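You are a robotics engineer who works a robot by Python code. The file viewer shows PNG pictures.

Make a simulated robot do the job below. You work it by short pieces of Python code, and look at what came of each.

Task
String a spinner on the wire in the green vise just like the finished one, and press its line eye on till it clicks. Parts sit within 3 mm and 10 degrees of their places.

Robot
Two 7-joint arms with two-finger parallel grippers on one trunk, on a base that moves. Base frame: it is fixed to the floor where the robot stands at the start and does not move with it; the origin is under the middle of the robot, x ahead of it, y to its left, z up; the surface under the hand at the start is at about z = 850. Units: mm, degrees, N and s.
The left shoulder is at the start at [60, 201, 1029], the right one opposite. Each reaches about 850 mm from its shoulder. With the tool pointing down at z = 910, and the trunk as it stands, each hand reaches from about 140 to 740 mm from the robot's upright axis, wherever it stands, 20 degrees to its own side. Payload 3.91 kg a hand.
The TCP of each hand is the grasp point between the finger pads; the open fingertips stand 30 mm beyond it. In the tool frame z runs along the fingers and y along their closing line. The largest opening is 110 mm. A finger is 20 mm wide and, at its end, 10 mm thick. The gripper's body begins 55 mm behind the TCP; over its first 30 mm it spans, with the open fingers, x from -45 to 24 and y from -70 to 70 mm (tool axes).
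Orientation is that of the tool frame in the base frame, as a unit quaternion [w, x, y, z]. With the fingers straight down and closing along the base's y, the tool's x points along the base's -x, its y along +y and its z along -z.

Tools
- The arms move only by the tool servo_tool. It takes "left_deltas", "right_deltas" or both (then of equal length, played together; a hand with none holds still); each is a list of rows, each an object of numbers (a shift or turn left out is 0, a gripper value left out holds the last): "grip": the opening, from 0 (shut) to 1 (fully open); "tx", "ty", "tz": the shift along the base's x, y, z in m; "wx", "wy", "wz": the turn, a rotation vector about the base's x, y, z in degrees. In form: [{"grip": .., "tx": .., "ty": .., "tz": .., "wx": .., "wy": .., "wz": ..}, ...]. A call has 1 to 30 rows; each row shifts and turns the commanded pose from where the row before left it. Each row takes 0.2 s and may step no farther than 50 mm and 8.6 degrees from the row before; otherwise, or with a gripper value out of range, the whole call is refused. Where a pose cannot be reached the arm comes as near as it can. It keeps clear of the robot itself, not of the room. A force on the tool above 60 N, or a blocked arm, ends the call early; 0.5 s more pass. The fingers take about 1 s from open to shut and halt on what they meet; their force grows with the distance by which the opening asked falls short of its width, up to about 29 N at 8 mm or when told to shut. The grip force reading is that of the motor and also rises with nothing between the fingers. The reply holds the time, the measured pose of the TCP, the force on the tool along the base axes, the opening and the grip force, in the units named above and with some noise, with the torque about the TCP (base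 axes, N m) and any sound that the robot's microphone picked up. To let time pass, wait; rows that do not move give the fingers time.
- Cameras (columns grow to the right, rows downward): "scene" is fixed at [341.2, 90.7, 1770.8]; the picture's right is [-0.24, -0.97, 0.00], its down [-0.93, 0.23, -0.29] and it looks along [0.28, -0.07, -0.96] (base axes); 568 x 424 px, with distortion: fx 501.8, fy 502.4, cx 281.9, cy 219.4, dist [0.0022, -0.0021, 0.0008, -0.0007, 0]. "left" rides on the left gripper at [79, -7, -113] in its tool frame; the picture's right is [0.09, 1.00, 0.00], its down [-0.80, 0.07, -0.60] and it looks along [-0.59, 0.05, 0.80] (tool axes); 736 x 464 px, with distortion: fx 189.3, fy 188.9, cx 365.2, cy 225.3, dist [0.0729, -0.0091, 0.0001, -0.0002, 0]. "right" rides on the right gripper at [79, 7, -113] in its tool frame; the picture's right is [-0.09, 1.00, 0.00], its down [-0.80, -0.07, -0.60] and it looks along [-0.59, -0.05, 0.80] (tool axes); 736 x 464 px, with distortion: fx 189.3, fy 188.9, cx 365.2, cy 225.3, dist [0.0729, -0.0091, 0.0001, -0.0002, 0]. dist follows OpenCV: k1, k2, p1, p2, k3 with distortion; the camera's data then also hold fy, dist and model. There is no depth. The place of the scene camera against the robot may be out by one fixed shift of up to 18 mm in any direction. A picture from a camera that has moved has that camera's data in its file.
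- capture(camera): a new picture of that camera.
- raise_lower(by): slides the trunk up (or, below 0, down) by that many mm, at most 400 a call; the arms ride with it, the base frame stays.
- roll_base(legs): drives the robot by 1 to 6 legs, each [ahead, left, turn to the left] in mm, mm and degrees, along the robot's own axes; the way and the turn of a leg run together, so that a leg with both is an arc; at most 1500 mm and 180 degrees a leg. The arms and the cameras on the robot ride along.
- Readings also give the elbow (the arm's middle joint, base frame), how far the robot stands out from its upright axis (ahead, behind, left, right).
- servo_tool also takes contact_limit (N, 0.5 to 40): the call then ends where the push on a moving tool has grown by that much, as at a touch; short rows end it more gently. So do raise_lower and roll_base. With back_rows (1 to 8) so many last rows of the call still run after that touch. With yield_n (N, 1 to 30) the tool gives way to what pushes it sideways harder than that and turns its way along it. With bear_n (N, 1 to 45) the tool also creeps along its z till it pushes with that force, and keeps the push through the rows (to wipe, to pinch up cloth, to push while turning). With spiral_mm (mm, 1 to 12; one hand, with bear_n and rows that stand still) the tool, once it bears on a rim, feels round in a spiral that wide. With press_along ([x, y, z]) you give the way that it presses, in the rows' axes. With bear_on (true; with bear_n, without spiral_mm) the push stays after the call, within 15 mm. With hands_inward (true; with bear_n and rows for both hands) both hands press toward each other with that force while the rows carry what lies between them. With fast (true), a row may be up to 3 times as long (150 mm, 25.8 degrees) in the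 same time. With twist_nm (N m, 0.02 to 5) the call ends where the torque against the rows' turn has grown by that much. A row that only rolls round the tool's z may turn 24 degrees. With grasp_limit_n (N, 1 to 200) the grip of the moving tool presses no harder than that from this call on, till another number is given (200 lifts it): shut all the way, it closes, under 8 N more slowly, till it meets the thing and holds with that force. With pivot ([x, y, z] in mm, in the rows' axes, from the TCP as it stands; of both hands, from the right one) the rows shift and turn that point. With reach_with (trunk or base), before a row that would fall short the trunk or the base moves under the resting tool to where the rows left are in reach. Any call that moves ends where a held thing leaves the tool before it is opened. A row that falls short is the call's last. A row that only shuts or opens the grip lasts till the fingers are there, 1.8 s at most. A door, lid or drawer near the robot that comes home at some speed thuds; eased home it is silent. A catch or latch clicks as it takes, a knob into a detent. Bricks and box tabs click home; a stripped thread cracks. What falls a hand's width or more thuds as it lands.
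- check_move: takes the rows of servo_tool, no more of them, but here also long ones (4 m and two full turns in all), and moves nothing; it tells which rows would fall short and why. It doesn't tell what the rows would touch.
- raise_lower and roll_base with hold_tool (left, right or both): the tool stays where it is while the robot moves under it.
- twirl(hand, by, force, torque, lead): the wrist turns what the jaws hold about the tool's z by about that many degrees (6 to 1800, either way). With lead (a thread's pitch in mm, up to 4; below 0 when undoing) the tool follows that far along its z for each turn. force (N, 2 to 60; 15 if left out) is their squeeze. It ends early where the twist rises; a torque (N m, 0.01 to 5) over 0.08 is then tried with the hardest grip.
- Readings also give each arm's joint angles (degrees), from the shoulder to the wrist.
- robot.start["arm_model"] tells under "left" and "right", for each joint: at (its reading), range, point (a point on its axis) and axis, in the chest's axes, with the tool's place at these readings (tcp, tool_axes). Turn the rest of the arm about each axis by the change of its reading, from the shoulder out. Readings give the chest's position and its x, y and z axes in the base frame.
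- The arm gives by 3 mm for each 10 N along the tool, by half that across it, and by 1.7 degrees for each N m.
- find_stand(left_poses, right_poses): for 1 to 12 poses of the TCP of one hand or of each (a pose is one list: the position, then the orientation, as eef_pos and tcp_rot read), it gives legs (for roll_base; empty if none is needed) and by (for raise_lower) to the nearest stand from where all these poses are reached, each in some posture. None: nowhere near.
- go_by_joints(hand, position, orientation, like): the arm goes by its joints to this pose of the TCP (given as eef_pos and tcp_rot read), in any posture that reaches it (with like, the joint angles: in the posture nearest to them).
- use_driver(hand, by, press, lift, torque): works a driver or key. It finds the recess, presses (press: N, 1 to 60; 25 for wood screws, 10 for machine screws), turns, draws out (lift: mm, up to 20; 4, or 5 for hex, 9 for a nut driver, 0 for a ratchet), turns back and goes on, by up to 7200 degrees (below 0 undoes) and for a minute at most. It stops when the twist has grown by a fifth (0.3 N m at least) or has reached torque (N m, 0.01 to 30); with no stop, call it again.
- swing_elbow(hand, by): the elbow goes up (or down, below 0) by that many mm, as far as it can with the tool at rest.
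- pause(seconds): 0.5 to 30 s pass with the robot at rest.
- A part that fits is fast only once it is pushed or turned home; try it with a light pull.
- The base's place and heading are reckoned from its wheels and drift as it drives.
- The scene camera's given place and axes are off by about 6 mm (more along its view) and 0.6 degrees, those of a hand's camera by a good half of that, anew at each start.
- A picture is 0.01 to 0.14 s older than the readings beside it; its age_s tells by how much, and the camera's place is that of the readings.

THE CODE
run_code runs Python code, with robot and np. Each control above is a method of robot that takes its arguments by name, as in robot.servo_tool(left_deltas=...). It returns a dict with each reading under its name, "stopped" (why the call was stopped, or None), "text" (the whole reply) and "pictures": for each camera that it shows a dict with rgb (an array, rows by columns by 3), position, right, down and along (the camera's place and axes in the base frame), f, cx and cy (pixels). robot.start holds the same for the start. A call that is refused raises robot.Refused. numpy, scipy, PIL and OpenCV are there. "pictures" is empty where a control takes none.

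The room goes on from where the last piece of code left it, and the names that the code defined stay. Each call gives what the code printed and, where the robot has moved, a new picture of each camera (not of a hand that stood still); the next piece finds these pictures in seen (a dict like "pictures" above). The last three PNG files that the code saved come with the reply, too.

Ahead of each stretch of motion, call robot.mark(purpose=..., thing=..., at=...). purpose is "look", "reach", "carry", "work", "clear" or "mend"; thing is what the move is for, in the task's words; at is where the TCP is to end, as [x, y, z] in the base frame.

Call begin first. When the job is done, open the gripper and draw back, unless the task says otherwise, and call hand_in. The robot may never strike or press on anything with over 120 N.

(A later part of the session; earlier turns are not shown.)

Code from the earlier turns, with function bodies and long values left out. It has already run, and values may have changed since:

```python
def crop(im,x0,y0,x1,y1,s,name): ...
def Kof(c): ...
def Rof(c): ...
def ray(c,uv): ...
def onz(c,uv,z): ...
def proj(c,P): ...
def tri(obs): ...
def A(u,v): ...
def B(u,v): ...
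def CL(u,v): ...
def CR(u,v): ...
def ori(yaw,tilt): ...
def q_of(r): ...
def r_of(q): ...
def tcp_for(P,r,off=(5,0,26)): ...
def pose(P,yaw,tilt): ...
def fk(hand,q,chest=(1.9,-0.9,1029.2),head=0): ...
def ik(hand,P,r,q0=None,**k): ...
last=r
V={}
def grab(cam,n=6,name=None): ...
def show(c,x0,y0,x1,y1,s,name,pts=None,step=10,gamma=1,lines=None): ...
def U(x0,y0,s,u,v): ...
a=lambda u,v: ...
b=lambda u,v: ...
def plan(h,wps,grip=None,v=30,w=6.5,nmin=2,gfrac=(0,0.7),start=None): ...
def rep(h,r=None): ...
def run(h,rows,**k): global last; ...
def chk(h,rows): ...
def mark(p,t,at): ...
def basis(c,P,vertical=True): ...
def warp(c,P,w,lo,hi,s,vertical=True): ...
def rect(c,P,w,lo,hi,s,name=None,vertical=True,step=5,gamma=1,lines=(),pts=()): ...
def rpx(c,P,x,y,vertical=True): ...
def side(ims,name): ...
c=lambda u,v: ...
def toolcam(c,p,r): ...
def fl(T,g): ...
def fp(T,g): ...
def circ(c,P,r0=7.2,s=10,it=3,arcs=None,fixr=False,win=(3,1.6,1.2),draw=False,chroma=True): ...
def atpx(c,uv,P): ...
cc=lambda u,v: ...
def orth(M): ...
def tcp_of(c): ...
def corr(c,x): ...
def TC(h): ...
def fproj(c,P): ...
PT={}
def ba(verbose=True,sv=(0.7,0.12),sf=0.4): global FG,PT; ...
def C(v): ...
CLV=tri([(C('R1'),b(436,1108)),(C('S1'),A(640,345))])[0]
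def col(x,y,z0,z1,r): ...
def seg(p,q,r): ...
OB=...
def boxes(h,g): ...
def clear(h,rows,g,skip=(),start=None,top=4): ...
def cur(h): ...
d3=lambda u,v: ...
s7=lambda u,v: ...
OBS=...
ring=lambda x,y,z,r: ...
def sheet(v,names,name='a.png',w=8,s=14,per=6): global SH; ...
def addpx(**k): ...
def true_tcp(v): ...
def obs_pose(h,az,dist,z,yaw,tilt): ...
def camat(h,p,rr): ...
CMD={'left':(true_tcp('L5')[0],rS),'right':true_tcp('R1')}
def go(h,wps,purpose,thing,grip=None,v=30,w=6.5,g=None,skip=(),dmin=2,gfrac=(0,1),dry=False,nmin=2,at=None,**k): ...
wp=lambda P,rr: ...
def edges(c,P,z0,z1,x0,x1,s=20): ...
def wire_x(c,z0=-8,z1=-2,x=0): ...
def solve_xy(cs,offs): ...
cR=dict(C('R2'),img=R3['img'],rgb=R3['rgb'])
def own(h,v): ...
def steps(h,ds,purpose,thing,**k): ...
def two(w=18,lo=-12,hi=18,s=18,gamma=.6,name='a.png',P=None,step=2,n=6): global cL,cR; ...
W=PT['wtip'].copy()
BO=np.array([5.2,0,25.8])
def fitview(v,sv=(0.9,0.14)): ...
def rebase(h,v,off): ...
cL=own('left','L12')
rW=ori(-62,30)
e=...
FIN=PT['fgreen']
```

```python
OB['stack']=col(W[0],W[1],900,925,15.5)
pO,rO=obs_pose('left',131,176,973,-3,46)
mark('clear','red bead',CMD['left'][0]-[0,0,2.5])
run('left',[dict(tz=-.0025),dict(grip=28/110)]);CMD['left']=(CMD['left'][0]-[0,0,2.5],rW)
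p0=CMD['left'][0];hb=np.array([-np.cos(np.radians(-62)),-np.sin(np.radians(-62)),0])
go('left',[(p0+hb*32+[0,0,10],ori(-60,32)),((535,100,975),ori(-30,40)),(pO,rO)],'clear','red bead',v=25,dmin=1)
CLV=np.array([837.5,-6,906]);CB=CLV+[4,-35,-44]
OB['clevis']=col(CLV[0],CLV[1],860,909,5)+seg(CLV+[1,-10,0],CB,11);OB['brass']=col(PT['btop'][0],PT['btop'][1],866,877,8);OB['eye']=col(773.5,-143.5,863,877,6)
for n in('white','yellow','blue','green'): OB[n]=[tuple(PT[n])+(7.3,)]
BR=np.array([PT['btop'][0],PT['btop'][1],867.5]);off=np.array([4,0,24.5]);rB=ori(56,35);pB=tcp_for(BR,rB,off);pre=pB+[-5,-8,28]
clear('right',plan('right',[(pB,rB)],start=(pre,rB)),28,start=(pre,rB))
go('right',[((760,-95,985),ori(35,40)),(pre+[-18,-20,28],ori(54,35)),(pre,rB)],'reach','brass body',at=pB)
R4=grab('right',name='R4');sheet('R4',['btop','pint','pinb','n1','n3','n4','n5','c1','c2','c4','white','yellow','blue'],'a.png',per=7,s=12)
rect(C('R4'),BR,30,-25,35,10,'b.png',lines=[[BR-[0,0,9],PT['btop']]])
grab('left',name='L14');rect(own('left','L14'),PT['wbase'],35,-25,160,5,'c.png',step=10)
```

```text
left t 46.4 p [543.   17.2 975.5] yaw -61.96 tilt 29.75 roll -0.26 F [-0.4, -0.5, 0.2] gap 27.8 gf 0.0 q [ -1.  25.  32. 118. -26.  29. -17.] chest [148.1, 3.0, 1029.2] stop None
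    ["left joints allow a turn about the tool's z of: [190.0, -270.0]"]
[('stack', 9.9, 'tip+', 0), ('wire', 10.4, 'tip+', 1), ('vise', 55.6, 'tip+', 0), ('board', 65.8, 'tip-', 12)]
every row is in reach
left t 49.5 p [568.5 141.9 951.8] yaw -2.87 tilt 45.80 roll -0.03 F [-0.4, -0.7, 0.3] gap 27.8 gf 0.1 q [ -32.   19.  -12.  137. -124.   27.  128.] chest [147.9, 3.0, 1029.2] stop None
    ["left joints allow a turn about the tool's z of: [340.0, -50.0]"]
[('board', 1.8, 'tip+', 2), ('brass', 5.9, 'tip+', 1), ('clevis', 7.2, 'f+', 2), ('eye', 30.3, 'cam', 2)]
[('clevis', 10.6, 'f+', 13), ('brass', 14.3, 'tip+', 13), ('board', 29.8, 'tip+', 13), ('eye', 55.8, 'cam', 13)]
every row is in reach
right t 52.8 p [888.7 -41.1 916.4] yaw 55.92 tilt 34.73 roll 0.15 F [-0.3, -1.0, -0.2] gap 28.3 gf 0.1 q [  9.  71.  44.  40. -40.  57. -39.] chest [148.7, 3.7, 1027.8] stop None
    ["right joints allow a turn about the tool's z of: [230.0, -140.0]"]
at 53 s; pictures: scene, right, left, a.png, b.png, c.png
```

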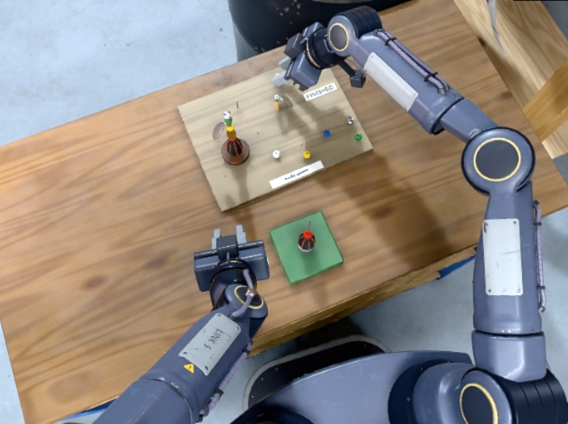

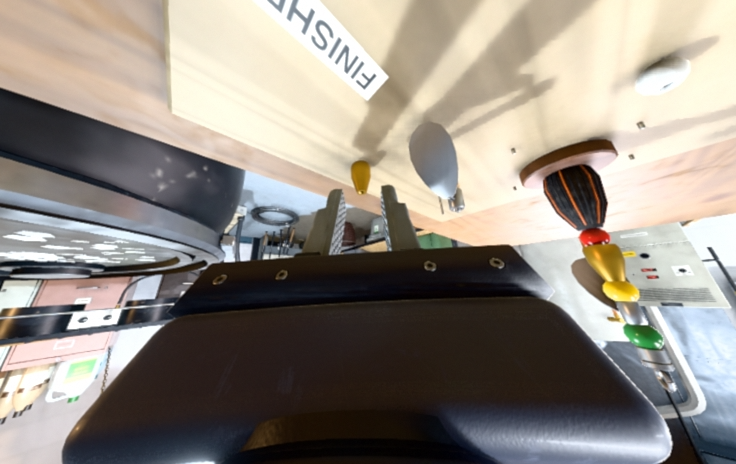

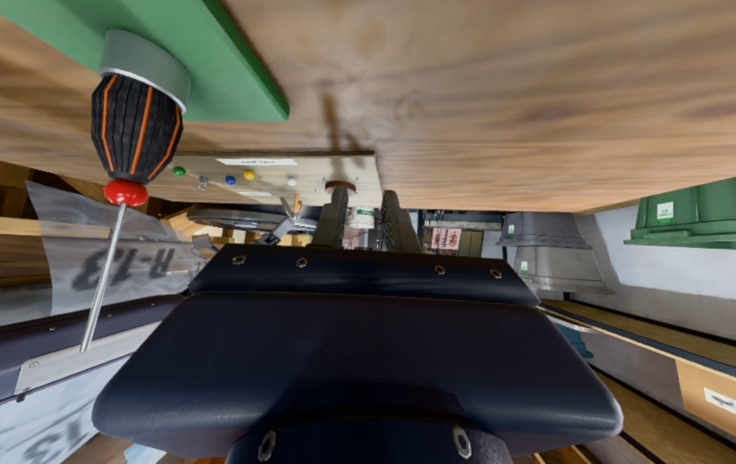

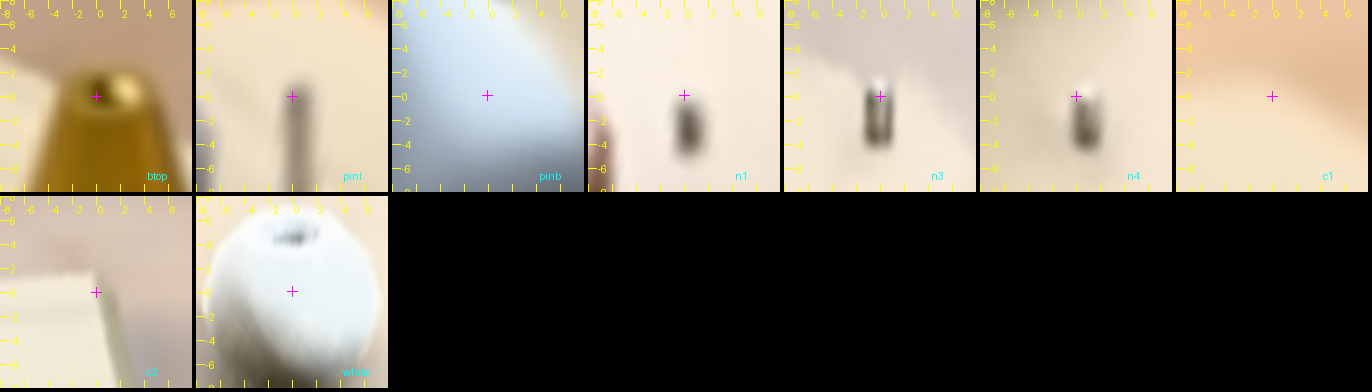

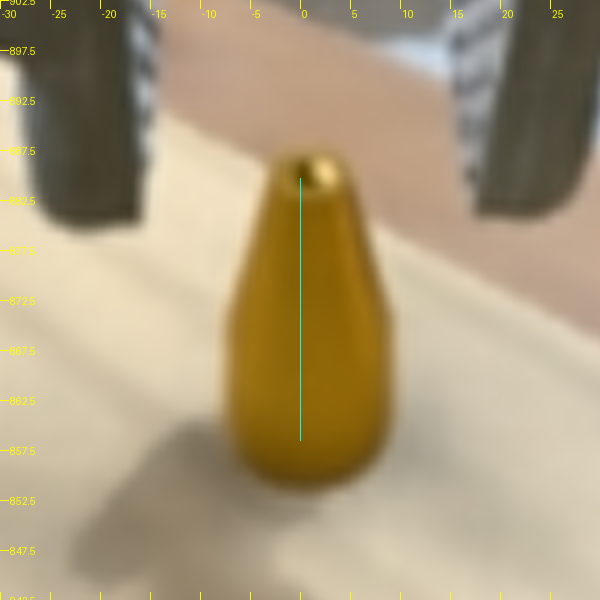

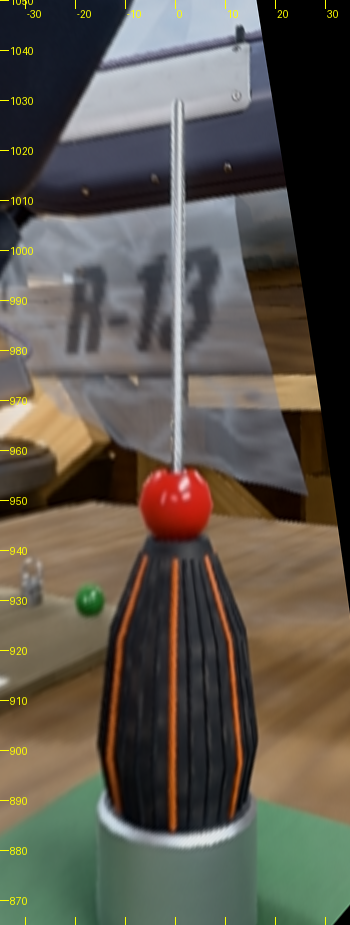

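```python
addpx(btop=(108,90,.25),pint=(298,86),n1=(689,98),n3=(879,89),n4=(1087,93),c2=(96,272,.8),white=(292,291,.5))
o=circ(C('R4'),PT['fgreen']);print(o['xy'],o['r']);OBS.append(('R4','fgreen',o['uv'],.3))
c14=own('left','L14');OBS.append(('L14','wtip',rpx(c14,PT['wbase'],178/5-35,160-99/5),.4))
for n in('green','blue','yellow'): OBS.append(('L14',n,circ(c14,PT[n])['uv'],.25))
ba(0,sv=(0.8,0.13));W=PT['wtip'].copy();print(W,PT['btop'])
BR=np.array([PT['btop'][0],PT['btop'][1],PT['btop'][2]-26+9]);pB=tcp_for(BR,rB,off)
rebase('right','R4',off)
go('right',[(pB+[-1,-1.5,10],rB),(pB,rB)],'reach','brass body',v=7,dmin=1,contact_limit=3)
R5=grab('right',name='R5');cR=own('right','R5')
rect(cR,BR,30,-25,35,10,'a.png',lines=[[BR-[0,0,9],PT['btop']]])
rect(C('R4'),CLV,40,-70,20,9,'b.png',lines=[[CLV-[0,0,6.5],CLV+[0,0,6.5]]])
rect(C('R4'),PT['fgreen'],45,-70,40,7,'c.png')
```

```text
[-0.08  2.13] 7.117758280006468
cost 78.22660868906159 242 g [  9.77  29.77   1.2  857.86 866.21]
left [-1.23  1.75  2.53  0.01  0.52  0.17 -0.08] +- [0.31 0.35 0.62 0.08 0.1  0.07 0.2 ]
right [ 1.13  0.88  7.69 -0.13  0.46  0.01  0.11] +- [0.42 0.41 0.64 0.11 0.13 0.09 0.25]
scene [-10.     0.9   -8.19   0.    -0.34   0.21  -0.09] +- [2.79 3.01 4.22 0.18 0.16 0.11 0.38]
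[ 546.57    9.56 1029.53] [901.46 -24.29 884.62]
R4 dv [ 0.86 -0.51  0.45  0.08 -0.07 -0.02] cost 3.4 true-cmd [-0.93  0.6  -1.7 ] [-0.22  0.25 -0.31]
[('board', 1.8, 'tip+', 6), ('brass', 5.8, 'tip+', 6), ('clevis', 7.4, 'f+', 6), ('eye', 30.5, 'cam', 6)]
every row is in reach
right t 54.6 p [896.9 -34.9 891.2] yaw 55.92 tilt 34.73 roll 0.15 F [-1.3, -0.6, -0.5] gap 28.3 gf 0.0 q [  8.  75.  44.  38. -40.  55. -41.] chest [148.8, 3.7, 1027.8] stop None
    ["right joints allow a turn about the tool's z of: [230.0, -130.0]"]
at 55 s; pictures: scene, right, a.png, b.png, c.png
```

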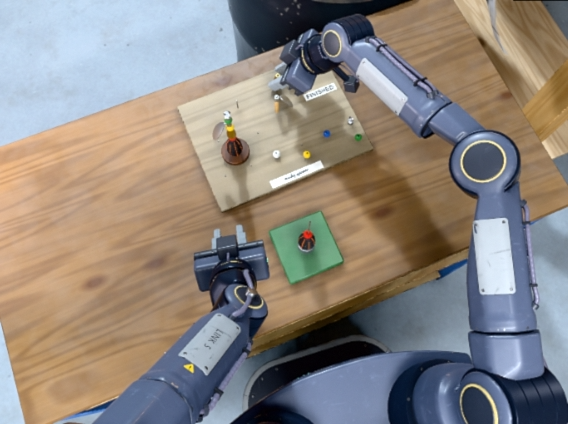

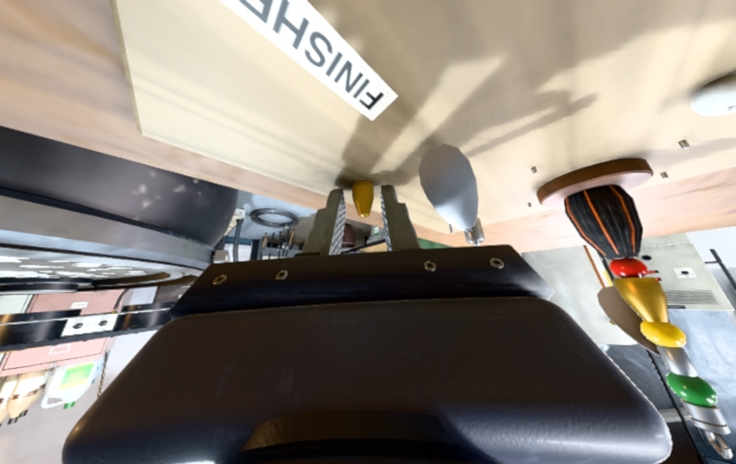

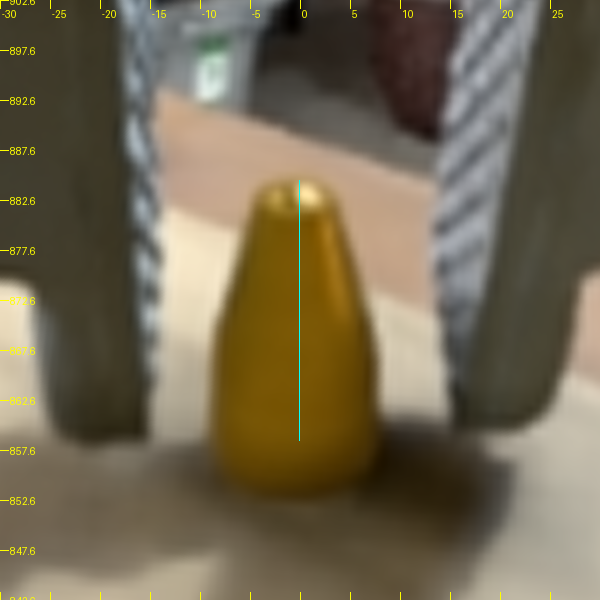

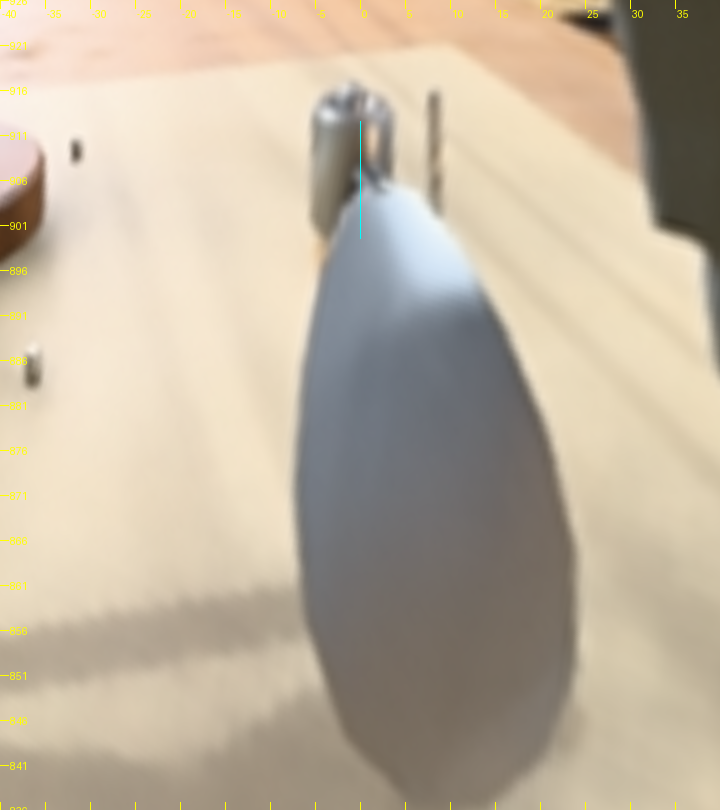

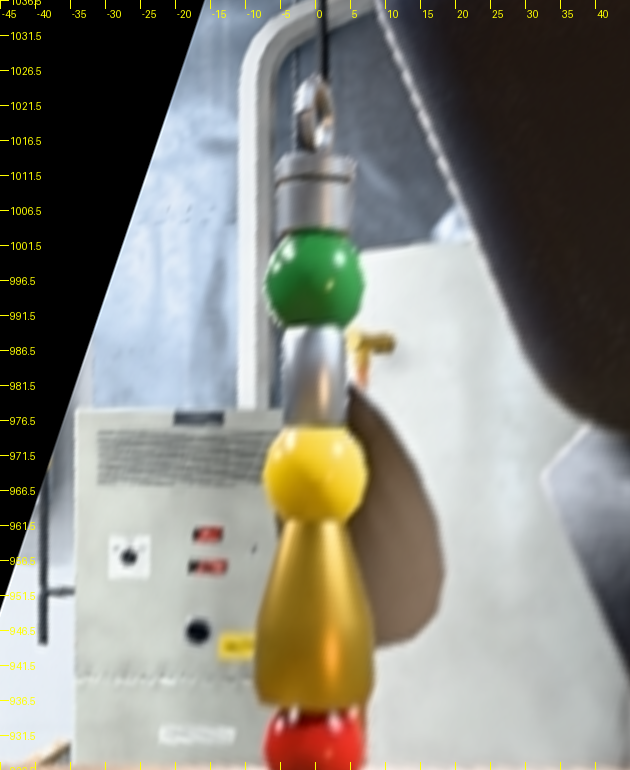

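```python
e_,u_,d_=basis(cR,BR)
CMD['right']=(CMD['right'][0]+[0,0,1.8],rB)
mark('reach','brass body',CMD['right'][0]);run('right',[dict(tx=-.0004*e_[0],ty=-.0004*e_[1]),dict(grip=0)],grasp_limit_n=13)
R6=grab('right',name='R6');cR=own('right','R6');rect(cR,BR,30,-25,35,8,'b.png',lines=[[BR-[0,0,9],PT['btop']]])
if 15<last['right_finger_gap']<19:
    B0=BR-[0,0,9];off=rB.inv().apply(B0-CMD['right'][0]);off[1]=0;print(off);del OB['brass'];rW=ori(50,35)
    go('right',[wp(B0+[0,-4,25],rB),wp((880,-55,945),rB),wp((760,-60,1020),ori(54,35)),wp((620,-25,1055),ori(51,35)),wp(W+[10,-6,22],rW),wp(W+[0,0,5],rW)],'carry','brass body',v=28,dmin=1)
    two(16,-8,36,14)
```

```text
right t 56.2 p [896.5 -34.9 891.2] yaw 55.87 tilt 34.78 roll 0.00 F [-0.6, 0.3, 1.2] gap 18.0 gf 11.0 q [  8.  75.  44.  38. -40.  55. -40.] chest [148.8, 3.7, 1027.8] stop None
    ["right joints allow a turn about the tool's z of: [230.0, -130.0]"]
[10.19  0.   33.35]
[('board', 6.6, 'tip-', 0), ('wire', 12.3, 'tip+', 19), ('clevis', 13.2, 'f+', 0), ('eye', 34.8, 'cam', 0)]
every row is in reach
right t 60.6 p [ 539.3    0.  1067.7] yaw 50.13 tilt 34.76 roll 0.19 F [-0.1, 0.4, -1.2] gap 18.0 gf 11.5 q [ 21.  11.  58. 117. -29.  37.   4.] chest [148.3, 4.4, 1029.4] stop None
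    ["right joints allow a turn about the tool's z of: [180.0, -210.0]"]
at 61 s; pictures: scene, right, b.png, a.png
```

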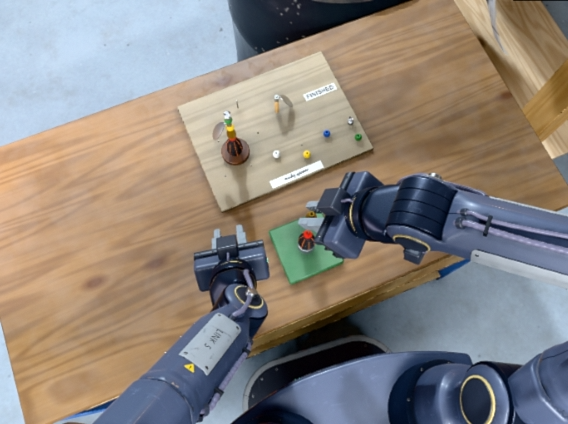

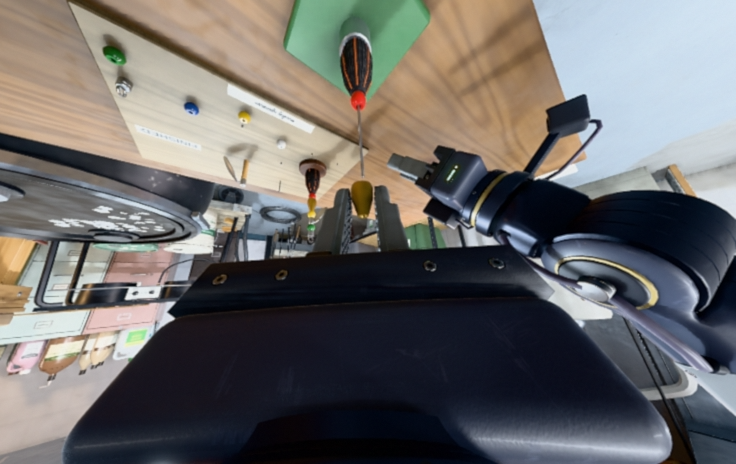

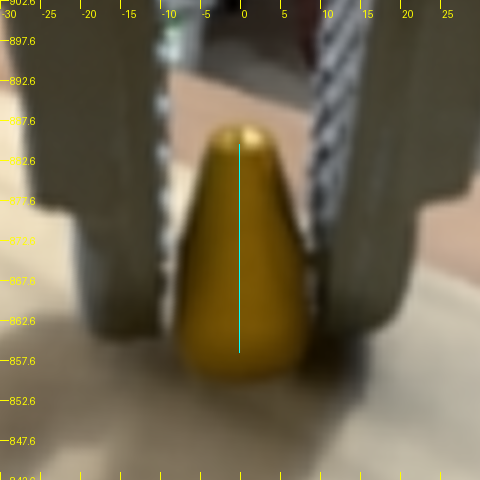

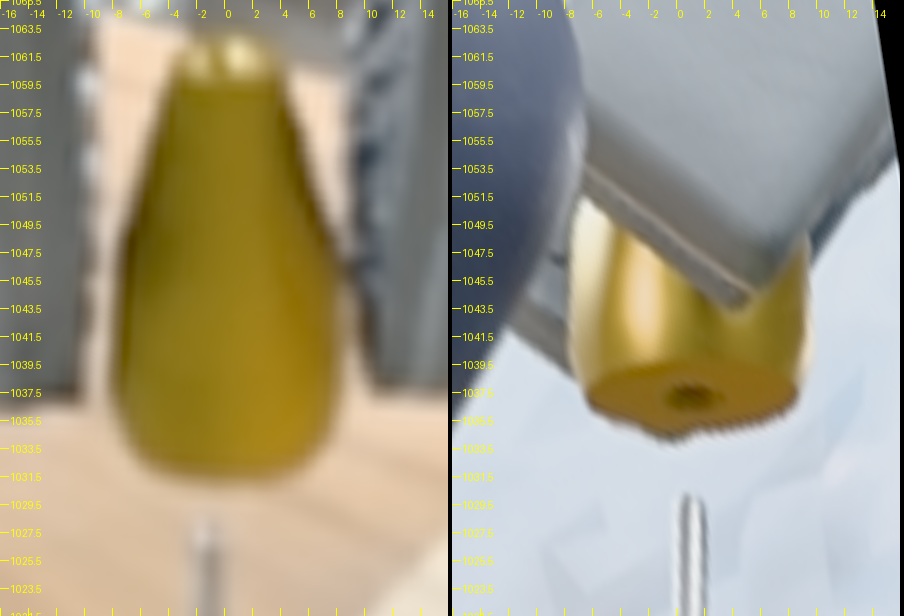

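```python
V['R7']=V['Rn']
for n in('green','blue','yellow'): OBS.append(('R7',n,circ(cR,PT[n])['uv'],.25))
OBS.append(('R7','wtip',rpx(cR,W,207/14-16,36-528/14),.4))
e=solve_xy([cR,cL],[1.35,0.07]);print(e)
steps('right',[-e*.6+[0,0,-2.2],-e*.4+[0,0,-2.3]],'carry','brass body')
two(16,-10,20,18)
```

```text
[ 0.84 -1.08  0.  ]
right t 61.4 p [ 538.8    1.7 1063.3] yaw 50.27 tilt 34.77 roll 0.14 F [0.5, 0.4, -0.2] gap 18.0 gf 11.9 q [ 20.  12.  58. 118. -30.  36.   6.] chest [148.3, 4.4, 1029.4] stop None
    ["right joints allow a turn about the tool's z of: [180.0, -210.0]"]
at 61 s; pictures: scene, right, a.png
```

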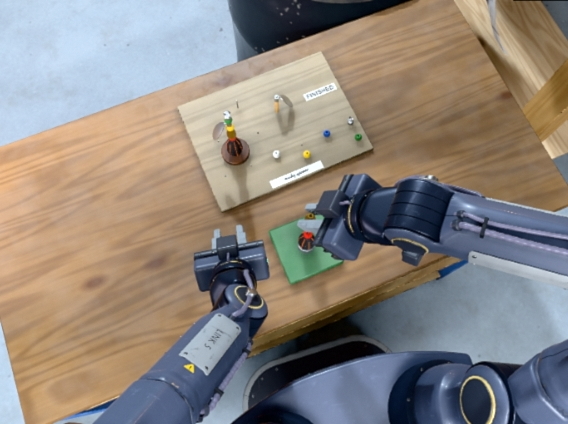

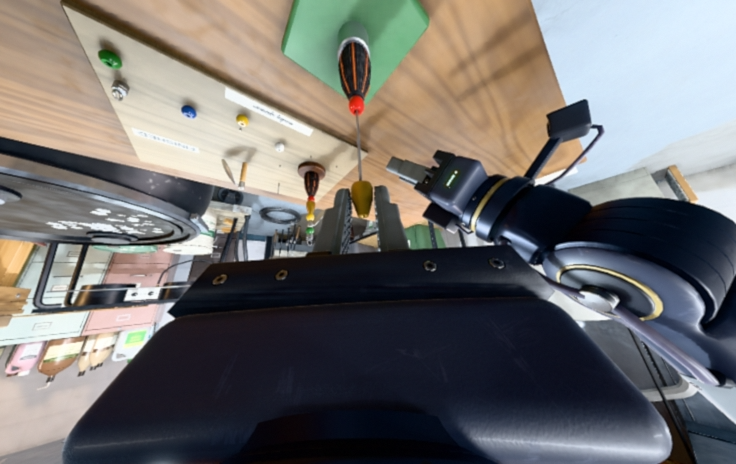

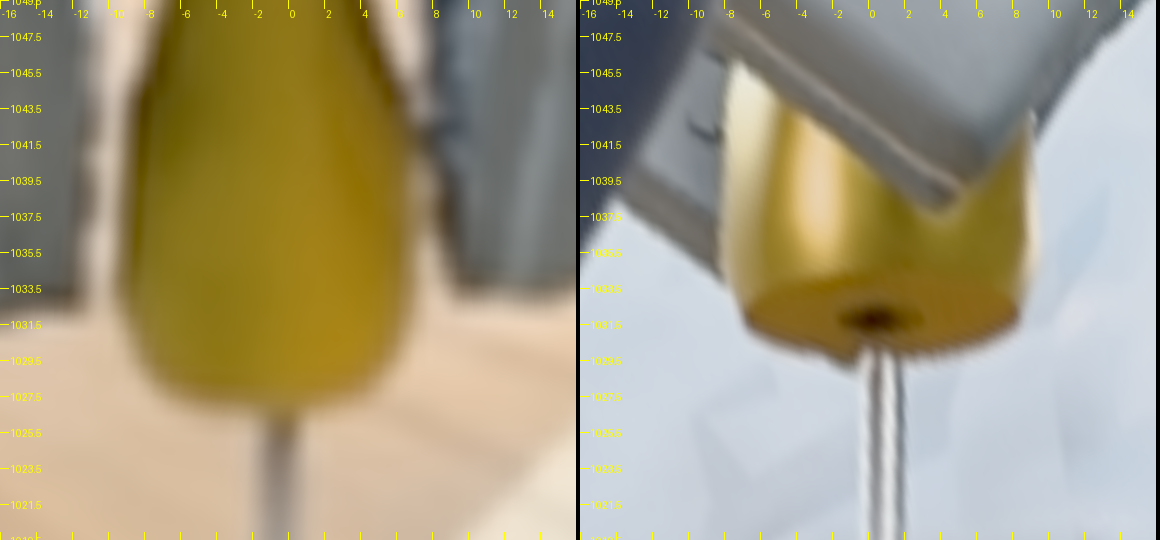

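```python
e=solve_xy([cR,cL],[-0.72,-0.03]);print(e)
steps('right',[-e,(0,0,-.8),(0,0,-1.2),(0,0,-1.5),(0,0,-3)]+[(0,0,-5)]*13,'carry','brass body',contact_limit=3)
two(25,-20,50,10,step=5,P=np.array([W[0],W[1],956]))
```

```text
[-0.45  0.57  0.  ]
right t 65.4 p [540.7   0.6 991.5] yaw 50.21 tilt 34.84 roll 0.27 F [0.1, -0.3, -0.6] gap 18.0 gf 11.3 q [ 11.  18.  44. 126. -48.  24.  19.] chest [148.3, 4.4, 1029.4] stop None
    ["right joints allow a turn about the tool's z of: [260.0, -210.0]"]
at 65 s; pictures: scene, right, a.png
```

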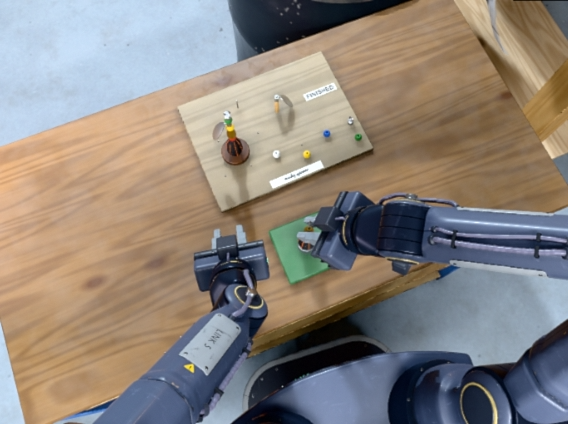

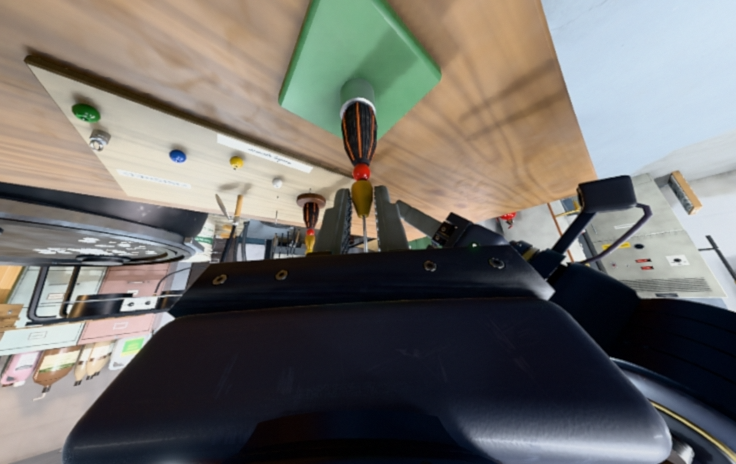

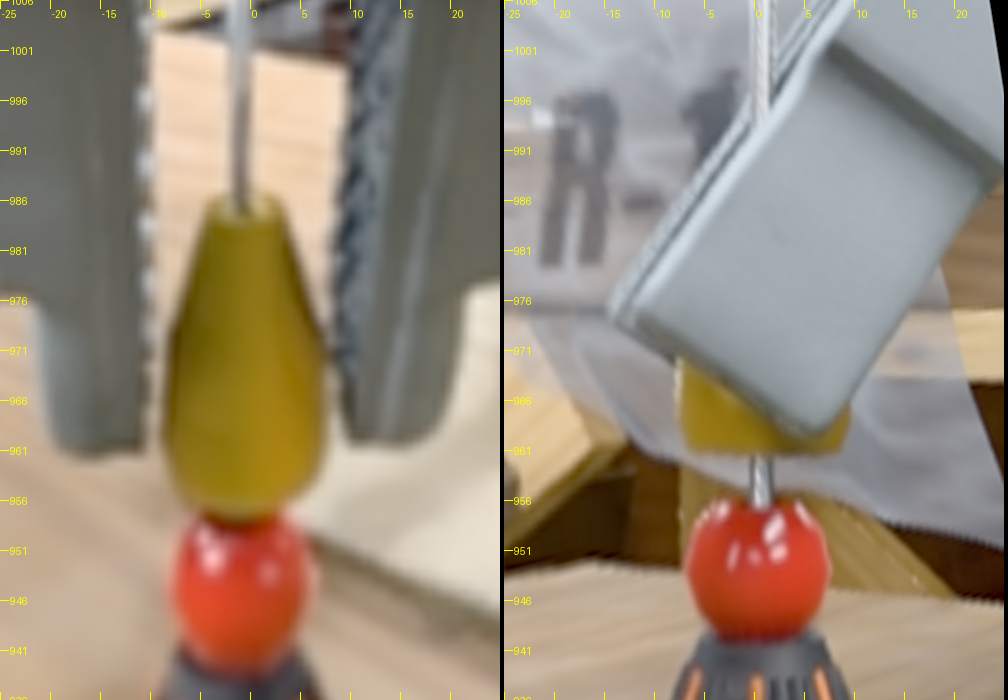

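```python
V['R8']=V['Rn']
for n in('green','blue','yellow'):
    o=circ(cR,PT[n]);print(n,o['xy']);OBS.append(('R8',n,o['uv'],.25))
mark('clear','brass body',CMD['right'][0]-[0,0,3])
run('right',[dict(tz=-.003),dict(grip=27/110)]);CMD['right']=(CMD['right'][0]-[0,0,3],rW)
OB['stack']=col(W[0],W[1],900,925,15.5)+col(W[0],W[1],948,974,8)
p0=CMD['right'][0];hb=np.array([-np.cos(np.radians(50)),-np.sin(np.radians(50)),0])
rB=ori(48,30);pB=tcp_for(PT['yellow'],rB,BO);pre=pB+[-5,-5,24]
clear('right',plan('right',[(pB,rB)],start=(pre,rB)),27,start=(pre,rB))
go('right',[(p0+hb*34+[0,0,6],rW),((560,-75,985),ori(50,34)),((660,-70,950),ori(49,31)),(pre,rB)],'reach','yellow bead',v=25,at=pB)
R9=grab('right',name='R9');sheet('R9',['yellow','white','blue','n2','n3','n4','n5','pint','pinb','c2','c3','c4'],'a.png',per=7,s=12)
grab('left',name='Ln');rect(own('left','Ln'),PT['wbase'],25,35,150,5,'c.png',step=10)
```

```text
green [-0.53 -0.74]
blue [-0.39 -0.59]
yellow [-0.43 -0.79]
right t 66.3 p [540.3   0.9 988.4] yaw 50.13 tilt 34.76 roll 0.19 F [0.2, -0.8, -0.4] gap 26.7 gf 0.1 q [ 10.  19.  44. 126. -48.  24.  20.] chest [148.3, 4.4, 1029.4] stop None
    ["right joints allow a turn about the tool's z of: [260.0, -210.0]"]
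[('board', 2.5, 'tip+', 2), ('yellow', 5.8, 'tip+', 2), ('nails', 8.0, 'tip-', 2), ('blue', 21.5, 'f-', 2)]
[('stack', 2.2, 'tip-', 1), ('wire', 8.7, 'tip-', 1), ('yellow', 17.0, 'tip-', 13), ('board', 26.5, 'tip+', 13)]
every row is in reach
right t 69.6 p [715.1 -52.3 914.6] yaw 47.79 tilt 29.77 roll 0.25 F [-0.1, 0.4, -0.3] gap 26.7 gf 0.0 q [ 17.  45.  37.  95. -49.  34.  -3.] chest [149.9, 3.3, 1029.5] stop None
    ["right joints allow a turn about the tool's z of: [260.0, -180.0]"]
at 70 s; pictures: scene, right, a.png, c.png
```

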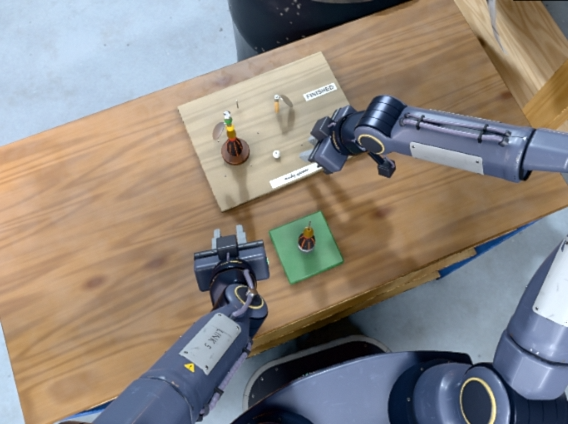

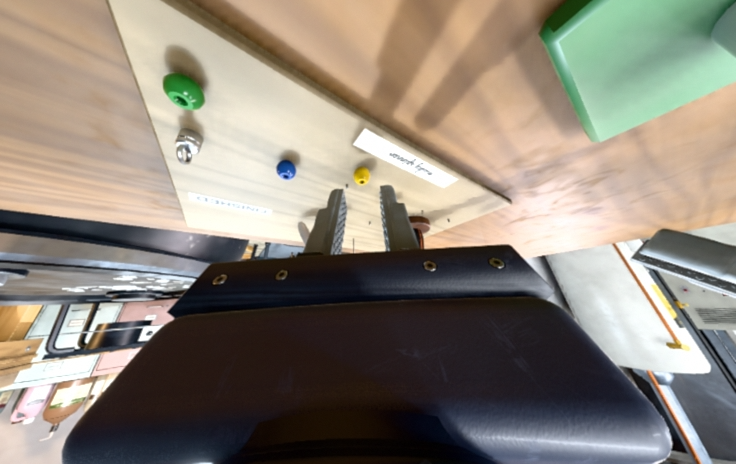

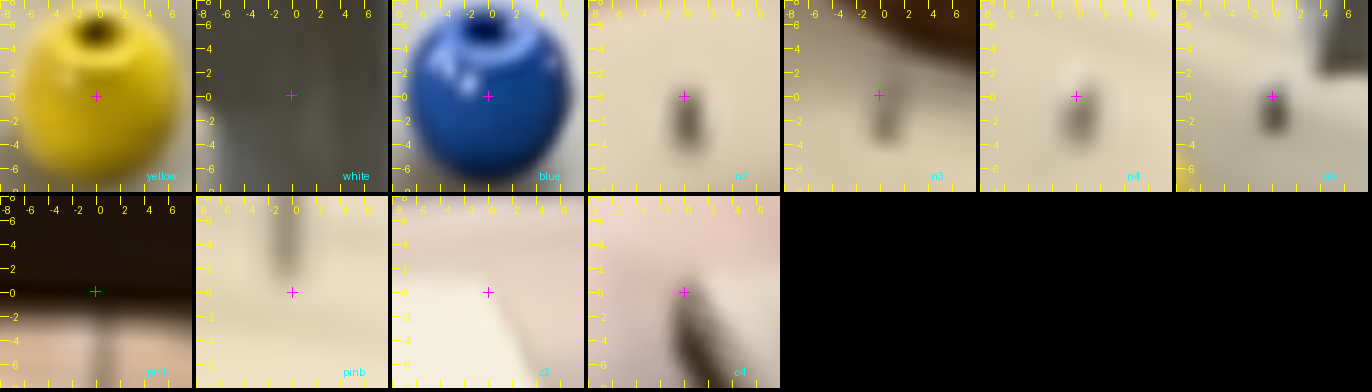

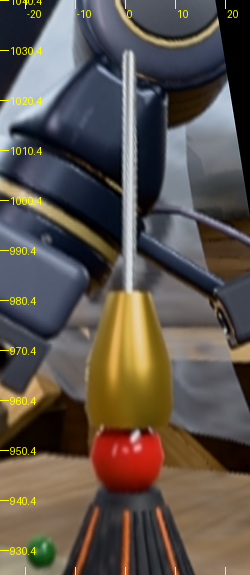

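```python
addpx(n2=(688,94),n3=(885,92),n4=(1080,93),n5=(1275,85),pinb=(286,280,.5))
for n in('green','blue','yellow'):
    o=circ(C('R9'),PT[n]);print(n,o['xy'],o['r']);OBS.append(('R9',n,o['uv'],.2))
ba(0,sv=(0.8,0.13));W=PT['wtip'].copy();print(W,PT['yellow'],PT['green'])
rebase('right','R9',BO);pB=tcp_for(PT['yellow'],rB,BO)
go('right',[(pB+[-1,-1,9],rB),(pB,rB)],'reach','yellow bead',v=7,dmin=1,contact_limit=3)
def beadchk(n,name='a.png'):
    global cR,o
    grab('right',name='Rn');cR=own('right','Rn');o=circ(cR,PT[n],draw=True);print(o['xy'],o['r'])
    side([rect(cR,PT[n],30,-25,25,10,vertical=False,pts=[PT[n]]),o['im']],name)
beadchk('yellow')
```

```text
green [-0.48  0.46] 7.1038242537247385
blue [0.05 0.23] 7.045069639637403
yellow [ 0.19 -0.2 ] 6.779500663613445
cost 88.18532225483548 272 g [  9.78  29.75   1.29 857.76 866.03]
left [-1.24  1.72  2.41  0.    0.52  0.19 -0.06] +- [0.3  0.34 0.58 0.08 0.09 0.07 0.19]
right [ 1.39  1.01  7.43 -0.11  0.38 -0.01  0.14] +- [0.35 0.37 0.57 0.1  0.1  0.08 0.21]
scene [-9.7   1.68 -7.94  0.04 -0.37  0.23 -0.08] +- [2.76 2.98 4.19 0.18 0.16 0.1  0.38]
[ 546.35    9.67 1029.26] [725.53 -39.69 866.12] [ 736.48 -148.51  865.81]
R9 dv [ 0.34 -0.21 -0.16  0.04 -0.    0.09] cost 2.6 true-cmd [-0.11 -0.4  -0.22] [ 0.13  0.48 -0.16]
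[('board', 2.3, 'tip+', 5), ('yellow', 5.8, 'tip+', 4), ('nails', 7.7, 'tip-', 5), ('blue', 21.5, 'f-', 5)]
every row is in reach
right t 71.2 p [721.6 -47.9 890.5] yaw 47.92 tilt 29.80 roll 0.33 F [0.9, -0.3, -0.1] gap 26.7 gf 0.0 q [ 15.  48.  34.  94. -52.  31.  -2.] chest [150.0, 3.4, 1029.5] stop None
    ["right joints allow a turn about the tool's z of: [260.0, -180.0]"]
[-0.35 -1.16] 7.0593747137007625
at 71 s; pictures: scene, right, a.png
```

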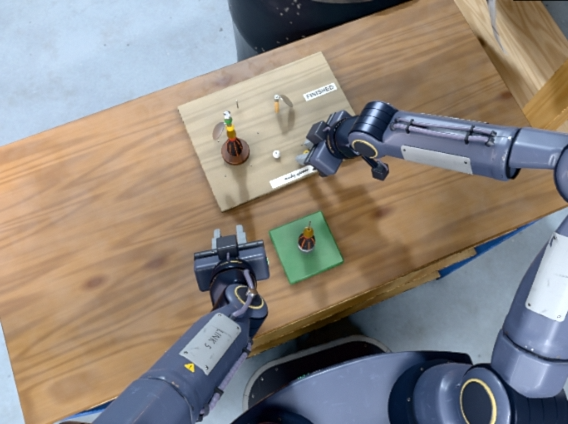

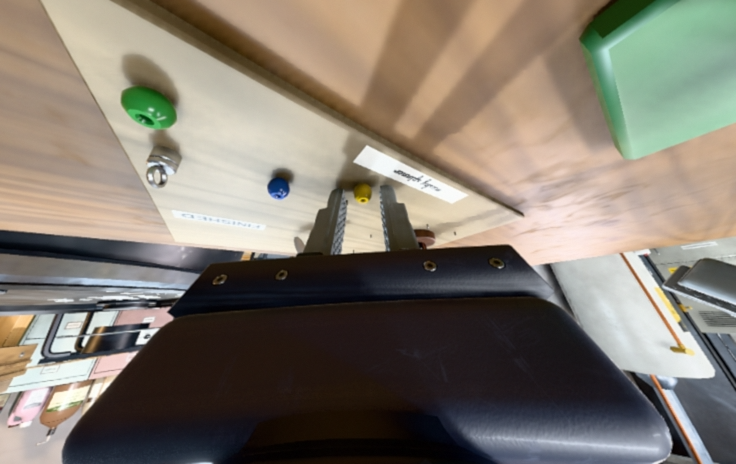

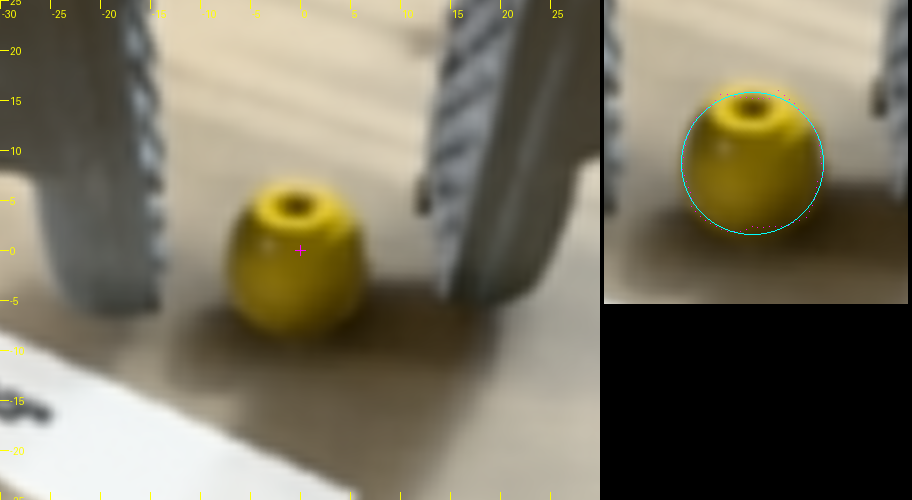

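```python
V['R10']=V['Rn']
for n in('green','blue','yellow'): OBS.append(('R10',n,circ(cR,PT[n])['uv'],.2))
e_,u_,d_=basis(cR,PT['yellow'])
mark('reach','yellow bead',pB);run('right',[dict(tx=-.0003*e_[0],ty=-.0003*e_[1],tz=-.0009),dict(grip=0)],grasp_limit_n=11)
beadchk('yellow','b.png')
if 13.5<last['right_finger_gap']<16.5 and np.abs(o['xy']).max()<1.2:
    del OB['yellow'];off=BO;rW=ori(50,30);B0=PT['yellow']
    go('right',[wp(B0+[-2,0,25],rB),wp((690,-36,975),rB),wp((615,-15,1055),ori(49,30)),wp(W+[12,-4,30],rW),wp(W+[0,0,11],rW)],'carry','yellow bead',v=26,dmin=1)
    two(16,-8,24,18)
```

```text
right t 73.1 p [721.4 -47.8 890. ] yaw 47.73 tilt 30.11 roll -0.14 F [-0.8, -0.8, 2.6] gap 14.7 gf 8.3 q [ 15.  48.  34.  95. -52.  30.  -2.] chest [149.9, 3.4, 1029.5] stop None
    ["right joints allow a turn about the tool's z of: [260.0, -180.0]"]
[ 0.34 -0.17] 7.212744640909013
[('board', 5.2, 'tip+', 0), ('wire', 8.8, 'tip-', 13), ('nails', 10.3, 'tip-', 0), ('blue', 28.3, 'f-', 0)]
every row is in reach
right t 76.3 p [ 540.7    2.7 1063.3] yaw 50.17 tilt 29.87 roll -0.16 F [-0.5, -0.1, -0.3] gap 14.6 gf 8.5 q [ 12.  14.  52. 114. -30.  44.   6.] chest [148.1, 4.1, 1029.7] stop None
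    ["right joints allow a turn about the tool's z of: [170.0, -210.0]"]
at 76 s; pictures: scene, right, b.png, a.png
```

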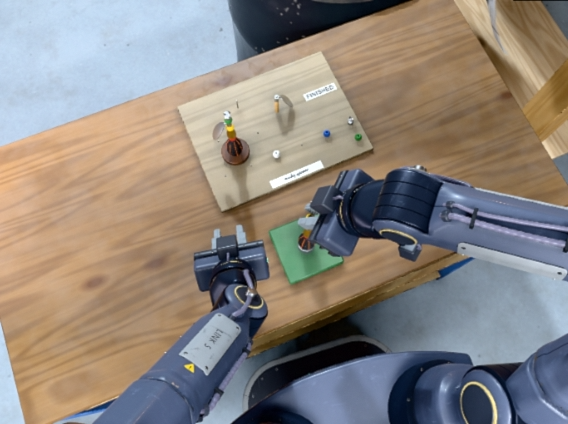

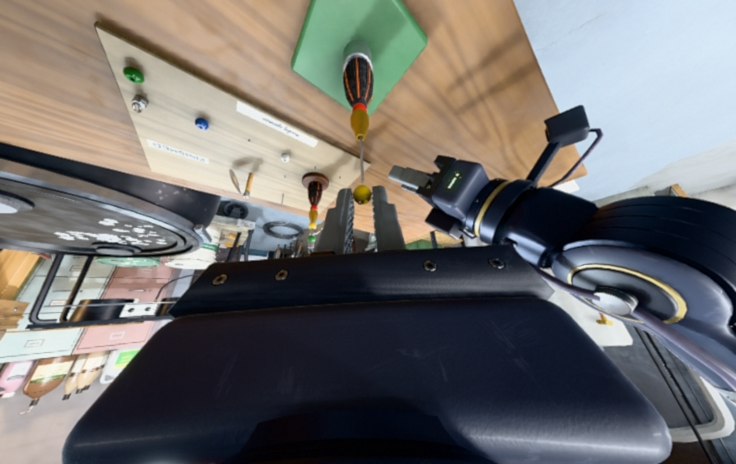

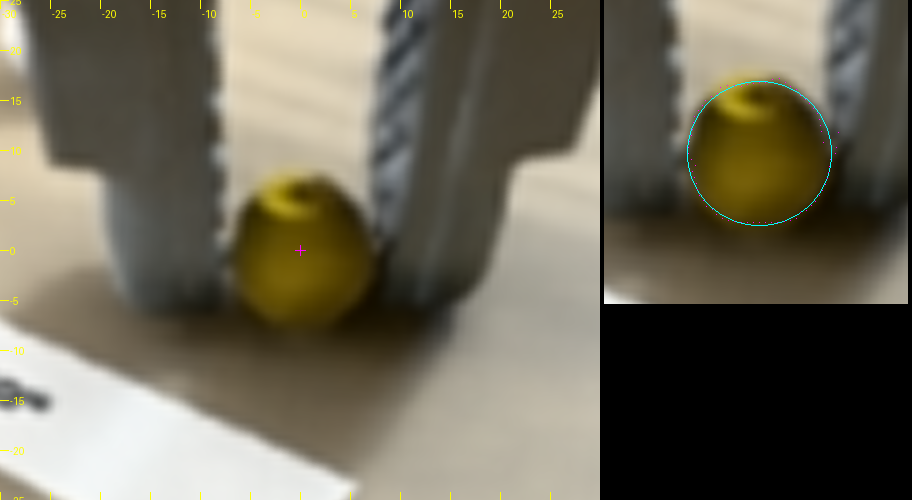

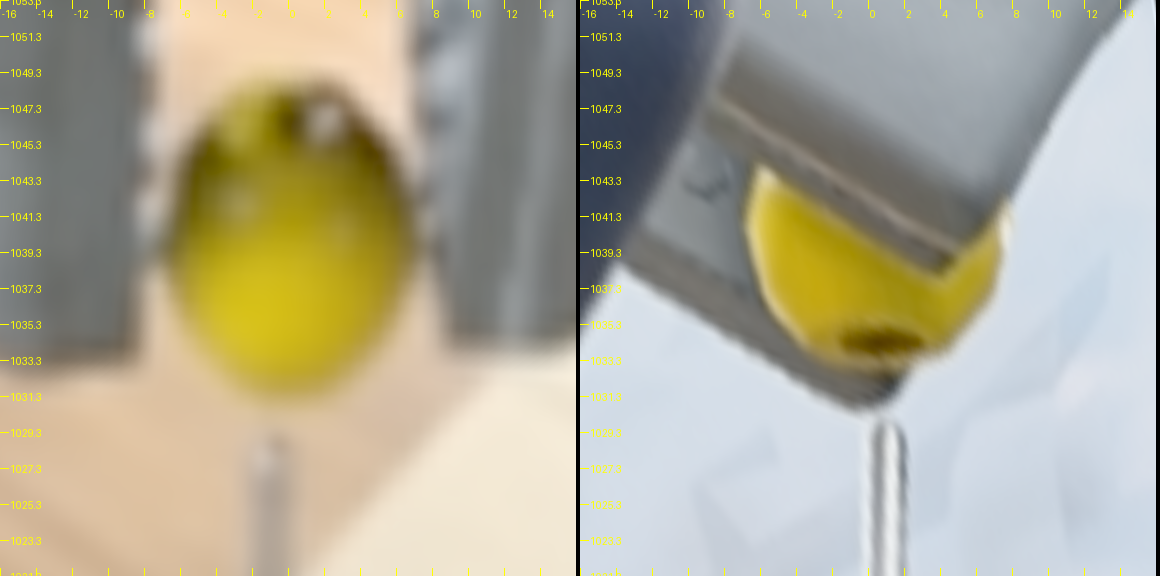

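```python
V['R11']=V['Rn']
e=solve_xy([cR,cL],[0.8,-0.17]);print(e)
steps('right',[-e*.6+[0,0,-1.1],-e*.4+[0,0,-1.1]],'carry','yellow bead')
two(16,-10,20,18)
```

```text
[ 0.64 -0.49  0.  ]
right t 77.1 p [ 540.8    4.4 1061.6] yaw 49.70 tilt 29.66 roll 0.06 F [0.9, 0.0, -0.8] gap 14.6 gf 8.8 q [ 12.  14.  52. 114. -31.  43.   7.] chest [148.1, 4.1, 1029.7] stop None
    ["right joints allow a turn about the tool's z of: [170.0, -210.0]"]
at 77 s; pictures: scene, a.png
```

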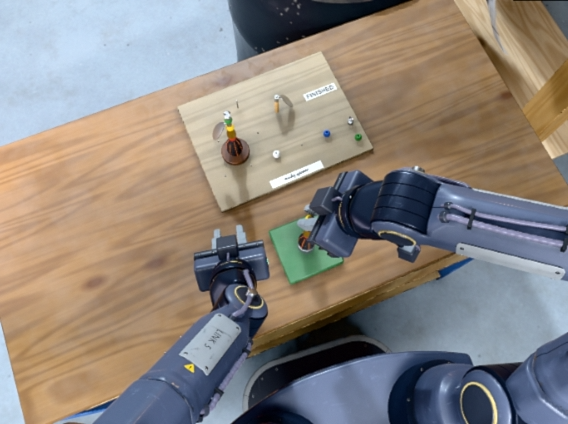

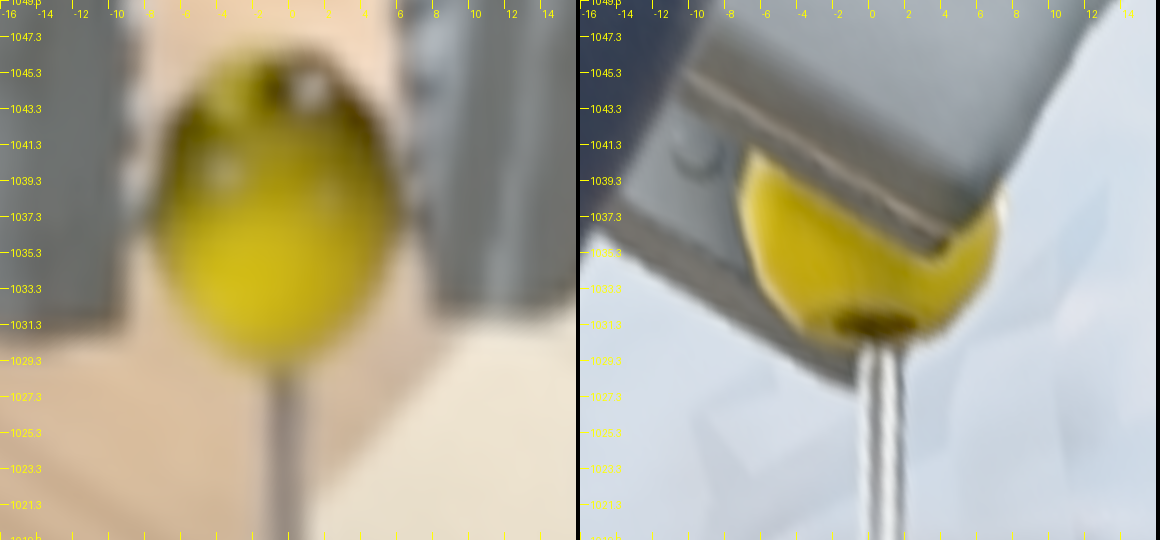

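```python
e=solve_xy([cR,cL],[-0.6,-0.28]);print(e)
steps('right',[-e,(0,0,-.6),(0,0,-1.2),(0,0,-1.5),(0,0,-2.5)]+[(0,0,-5)]*8,'carry','yellow bead',contact_limit=3)
two(25,-20,55,8,step=5,P=np.array([W[0],W[1],982]))
# blade model against the pictures
def blade(Pc,az):
    u=np.array([np.cos(np.radians(az)),np.sin(np.radians(az)),0]);t=np.array([-u[1],u[0],0]);dn=u*.5+np.array([0,0,-.866]);c0=Pc+u*22.3+[0,0,-22]
    return [[c0+dn*25.3*np.cos(a_)+t*12.3*np.sin(a_) for a_ in np.linspace(0,2*np.pi,40)],ring(Pc[0],Pc[1],Pc[2]+7,4.6),ring(Pc[0],Pc[1],Pc[2]-7,4.6)]
CLV0=np.array([837.5,-6,906]);P839=(839,-7,890)
OBS+=[('R4','ctop',rpx(C('R4'),CLV0,353/9-40,20-103/9),.4),('S1','ctop',A(640,342),.4),('L4','ctop',rpx(C('L4'),P839,243/5-45,35-52/5),.6),('L7','ctop',rpx(C('L7'),P839,(679-454)/5-45,35-58/5),.6)]
ba(0,sv=(0.8,0.13));CLV=PT['ctop']-[0,0,7];print(CLV)
FC=PT['fgreen']-[0,0,13.5]
side([rect(C(v),CLV,42,-70,15,4,lines=blade(CLV,-86),step=10) for v in('L4','L7','R4','R7')],'b.png')
side([rect(C(v),FC,42,-75,15,4,lines=blade(FC,82),step=10) for v in('L2','L7','R4','R2')],'c.png')
```

```text
[-0.2   0.66  0.  ]
right t 81.2 p [ 540.9    2.6 1017.4] yaw 49.96 tilt 29.81 roll 0.05 F [-0.4, -0.7, -0.2] gap 14.6 gf 8.4 q [ 11.  18.  48. 120. -40.  36.  14.] chest [148.2, 4.1, 1030.0] stop None
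    ["right joints allow a turn about the tool's z of: [240.0, -210.0]"]
cost 92.76550804310236 283 g [  9.79  29.74   1.36 857.67 865.94]
left [-1.28  1.68  2.35 -0.02  0.54  0.19 -0.09] +- [0.3  0.34 0.58 0.08 0.09 0.07 0.19]
right [ 1.45  0.94  7.27 -0.14  0.36 -0.01  0.12] +- [0.34 0.37 0.56 0.09 0.1  0.08 0.21]
scene [-9.83  1.98 -8.13  0.06 -0.36  0.21 -0.09] +- [2.74 2.98 4.18 0.18 0.16 0.1  0.38]
[836.72  -6.33 907.68]
at 81 s; pictures: scene, right, a.png, b.png, c.png
```

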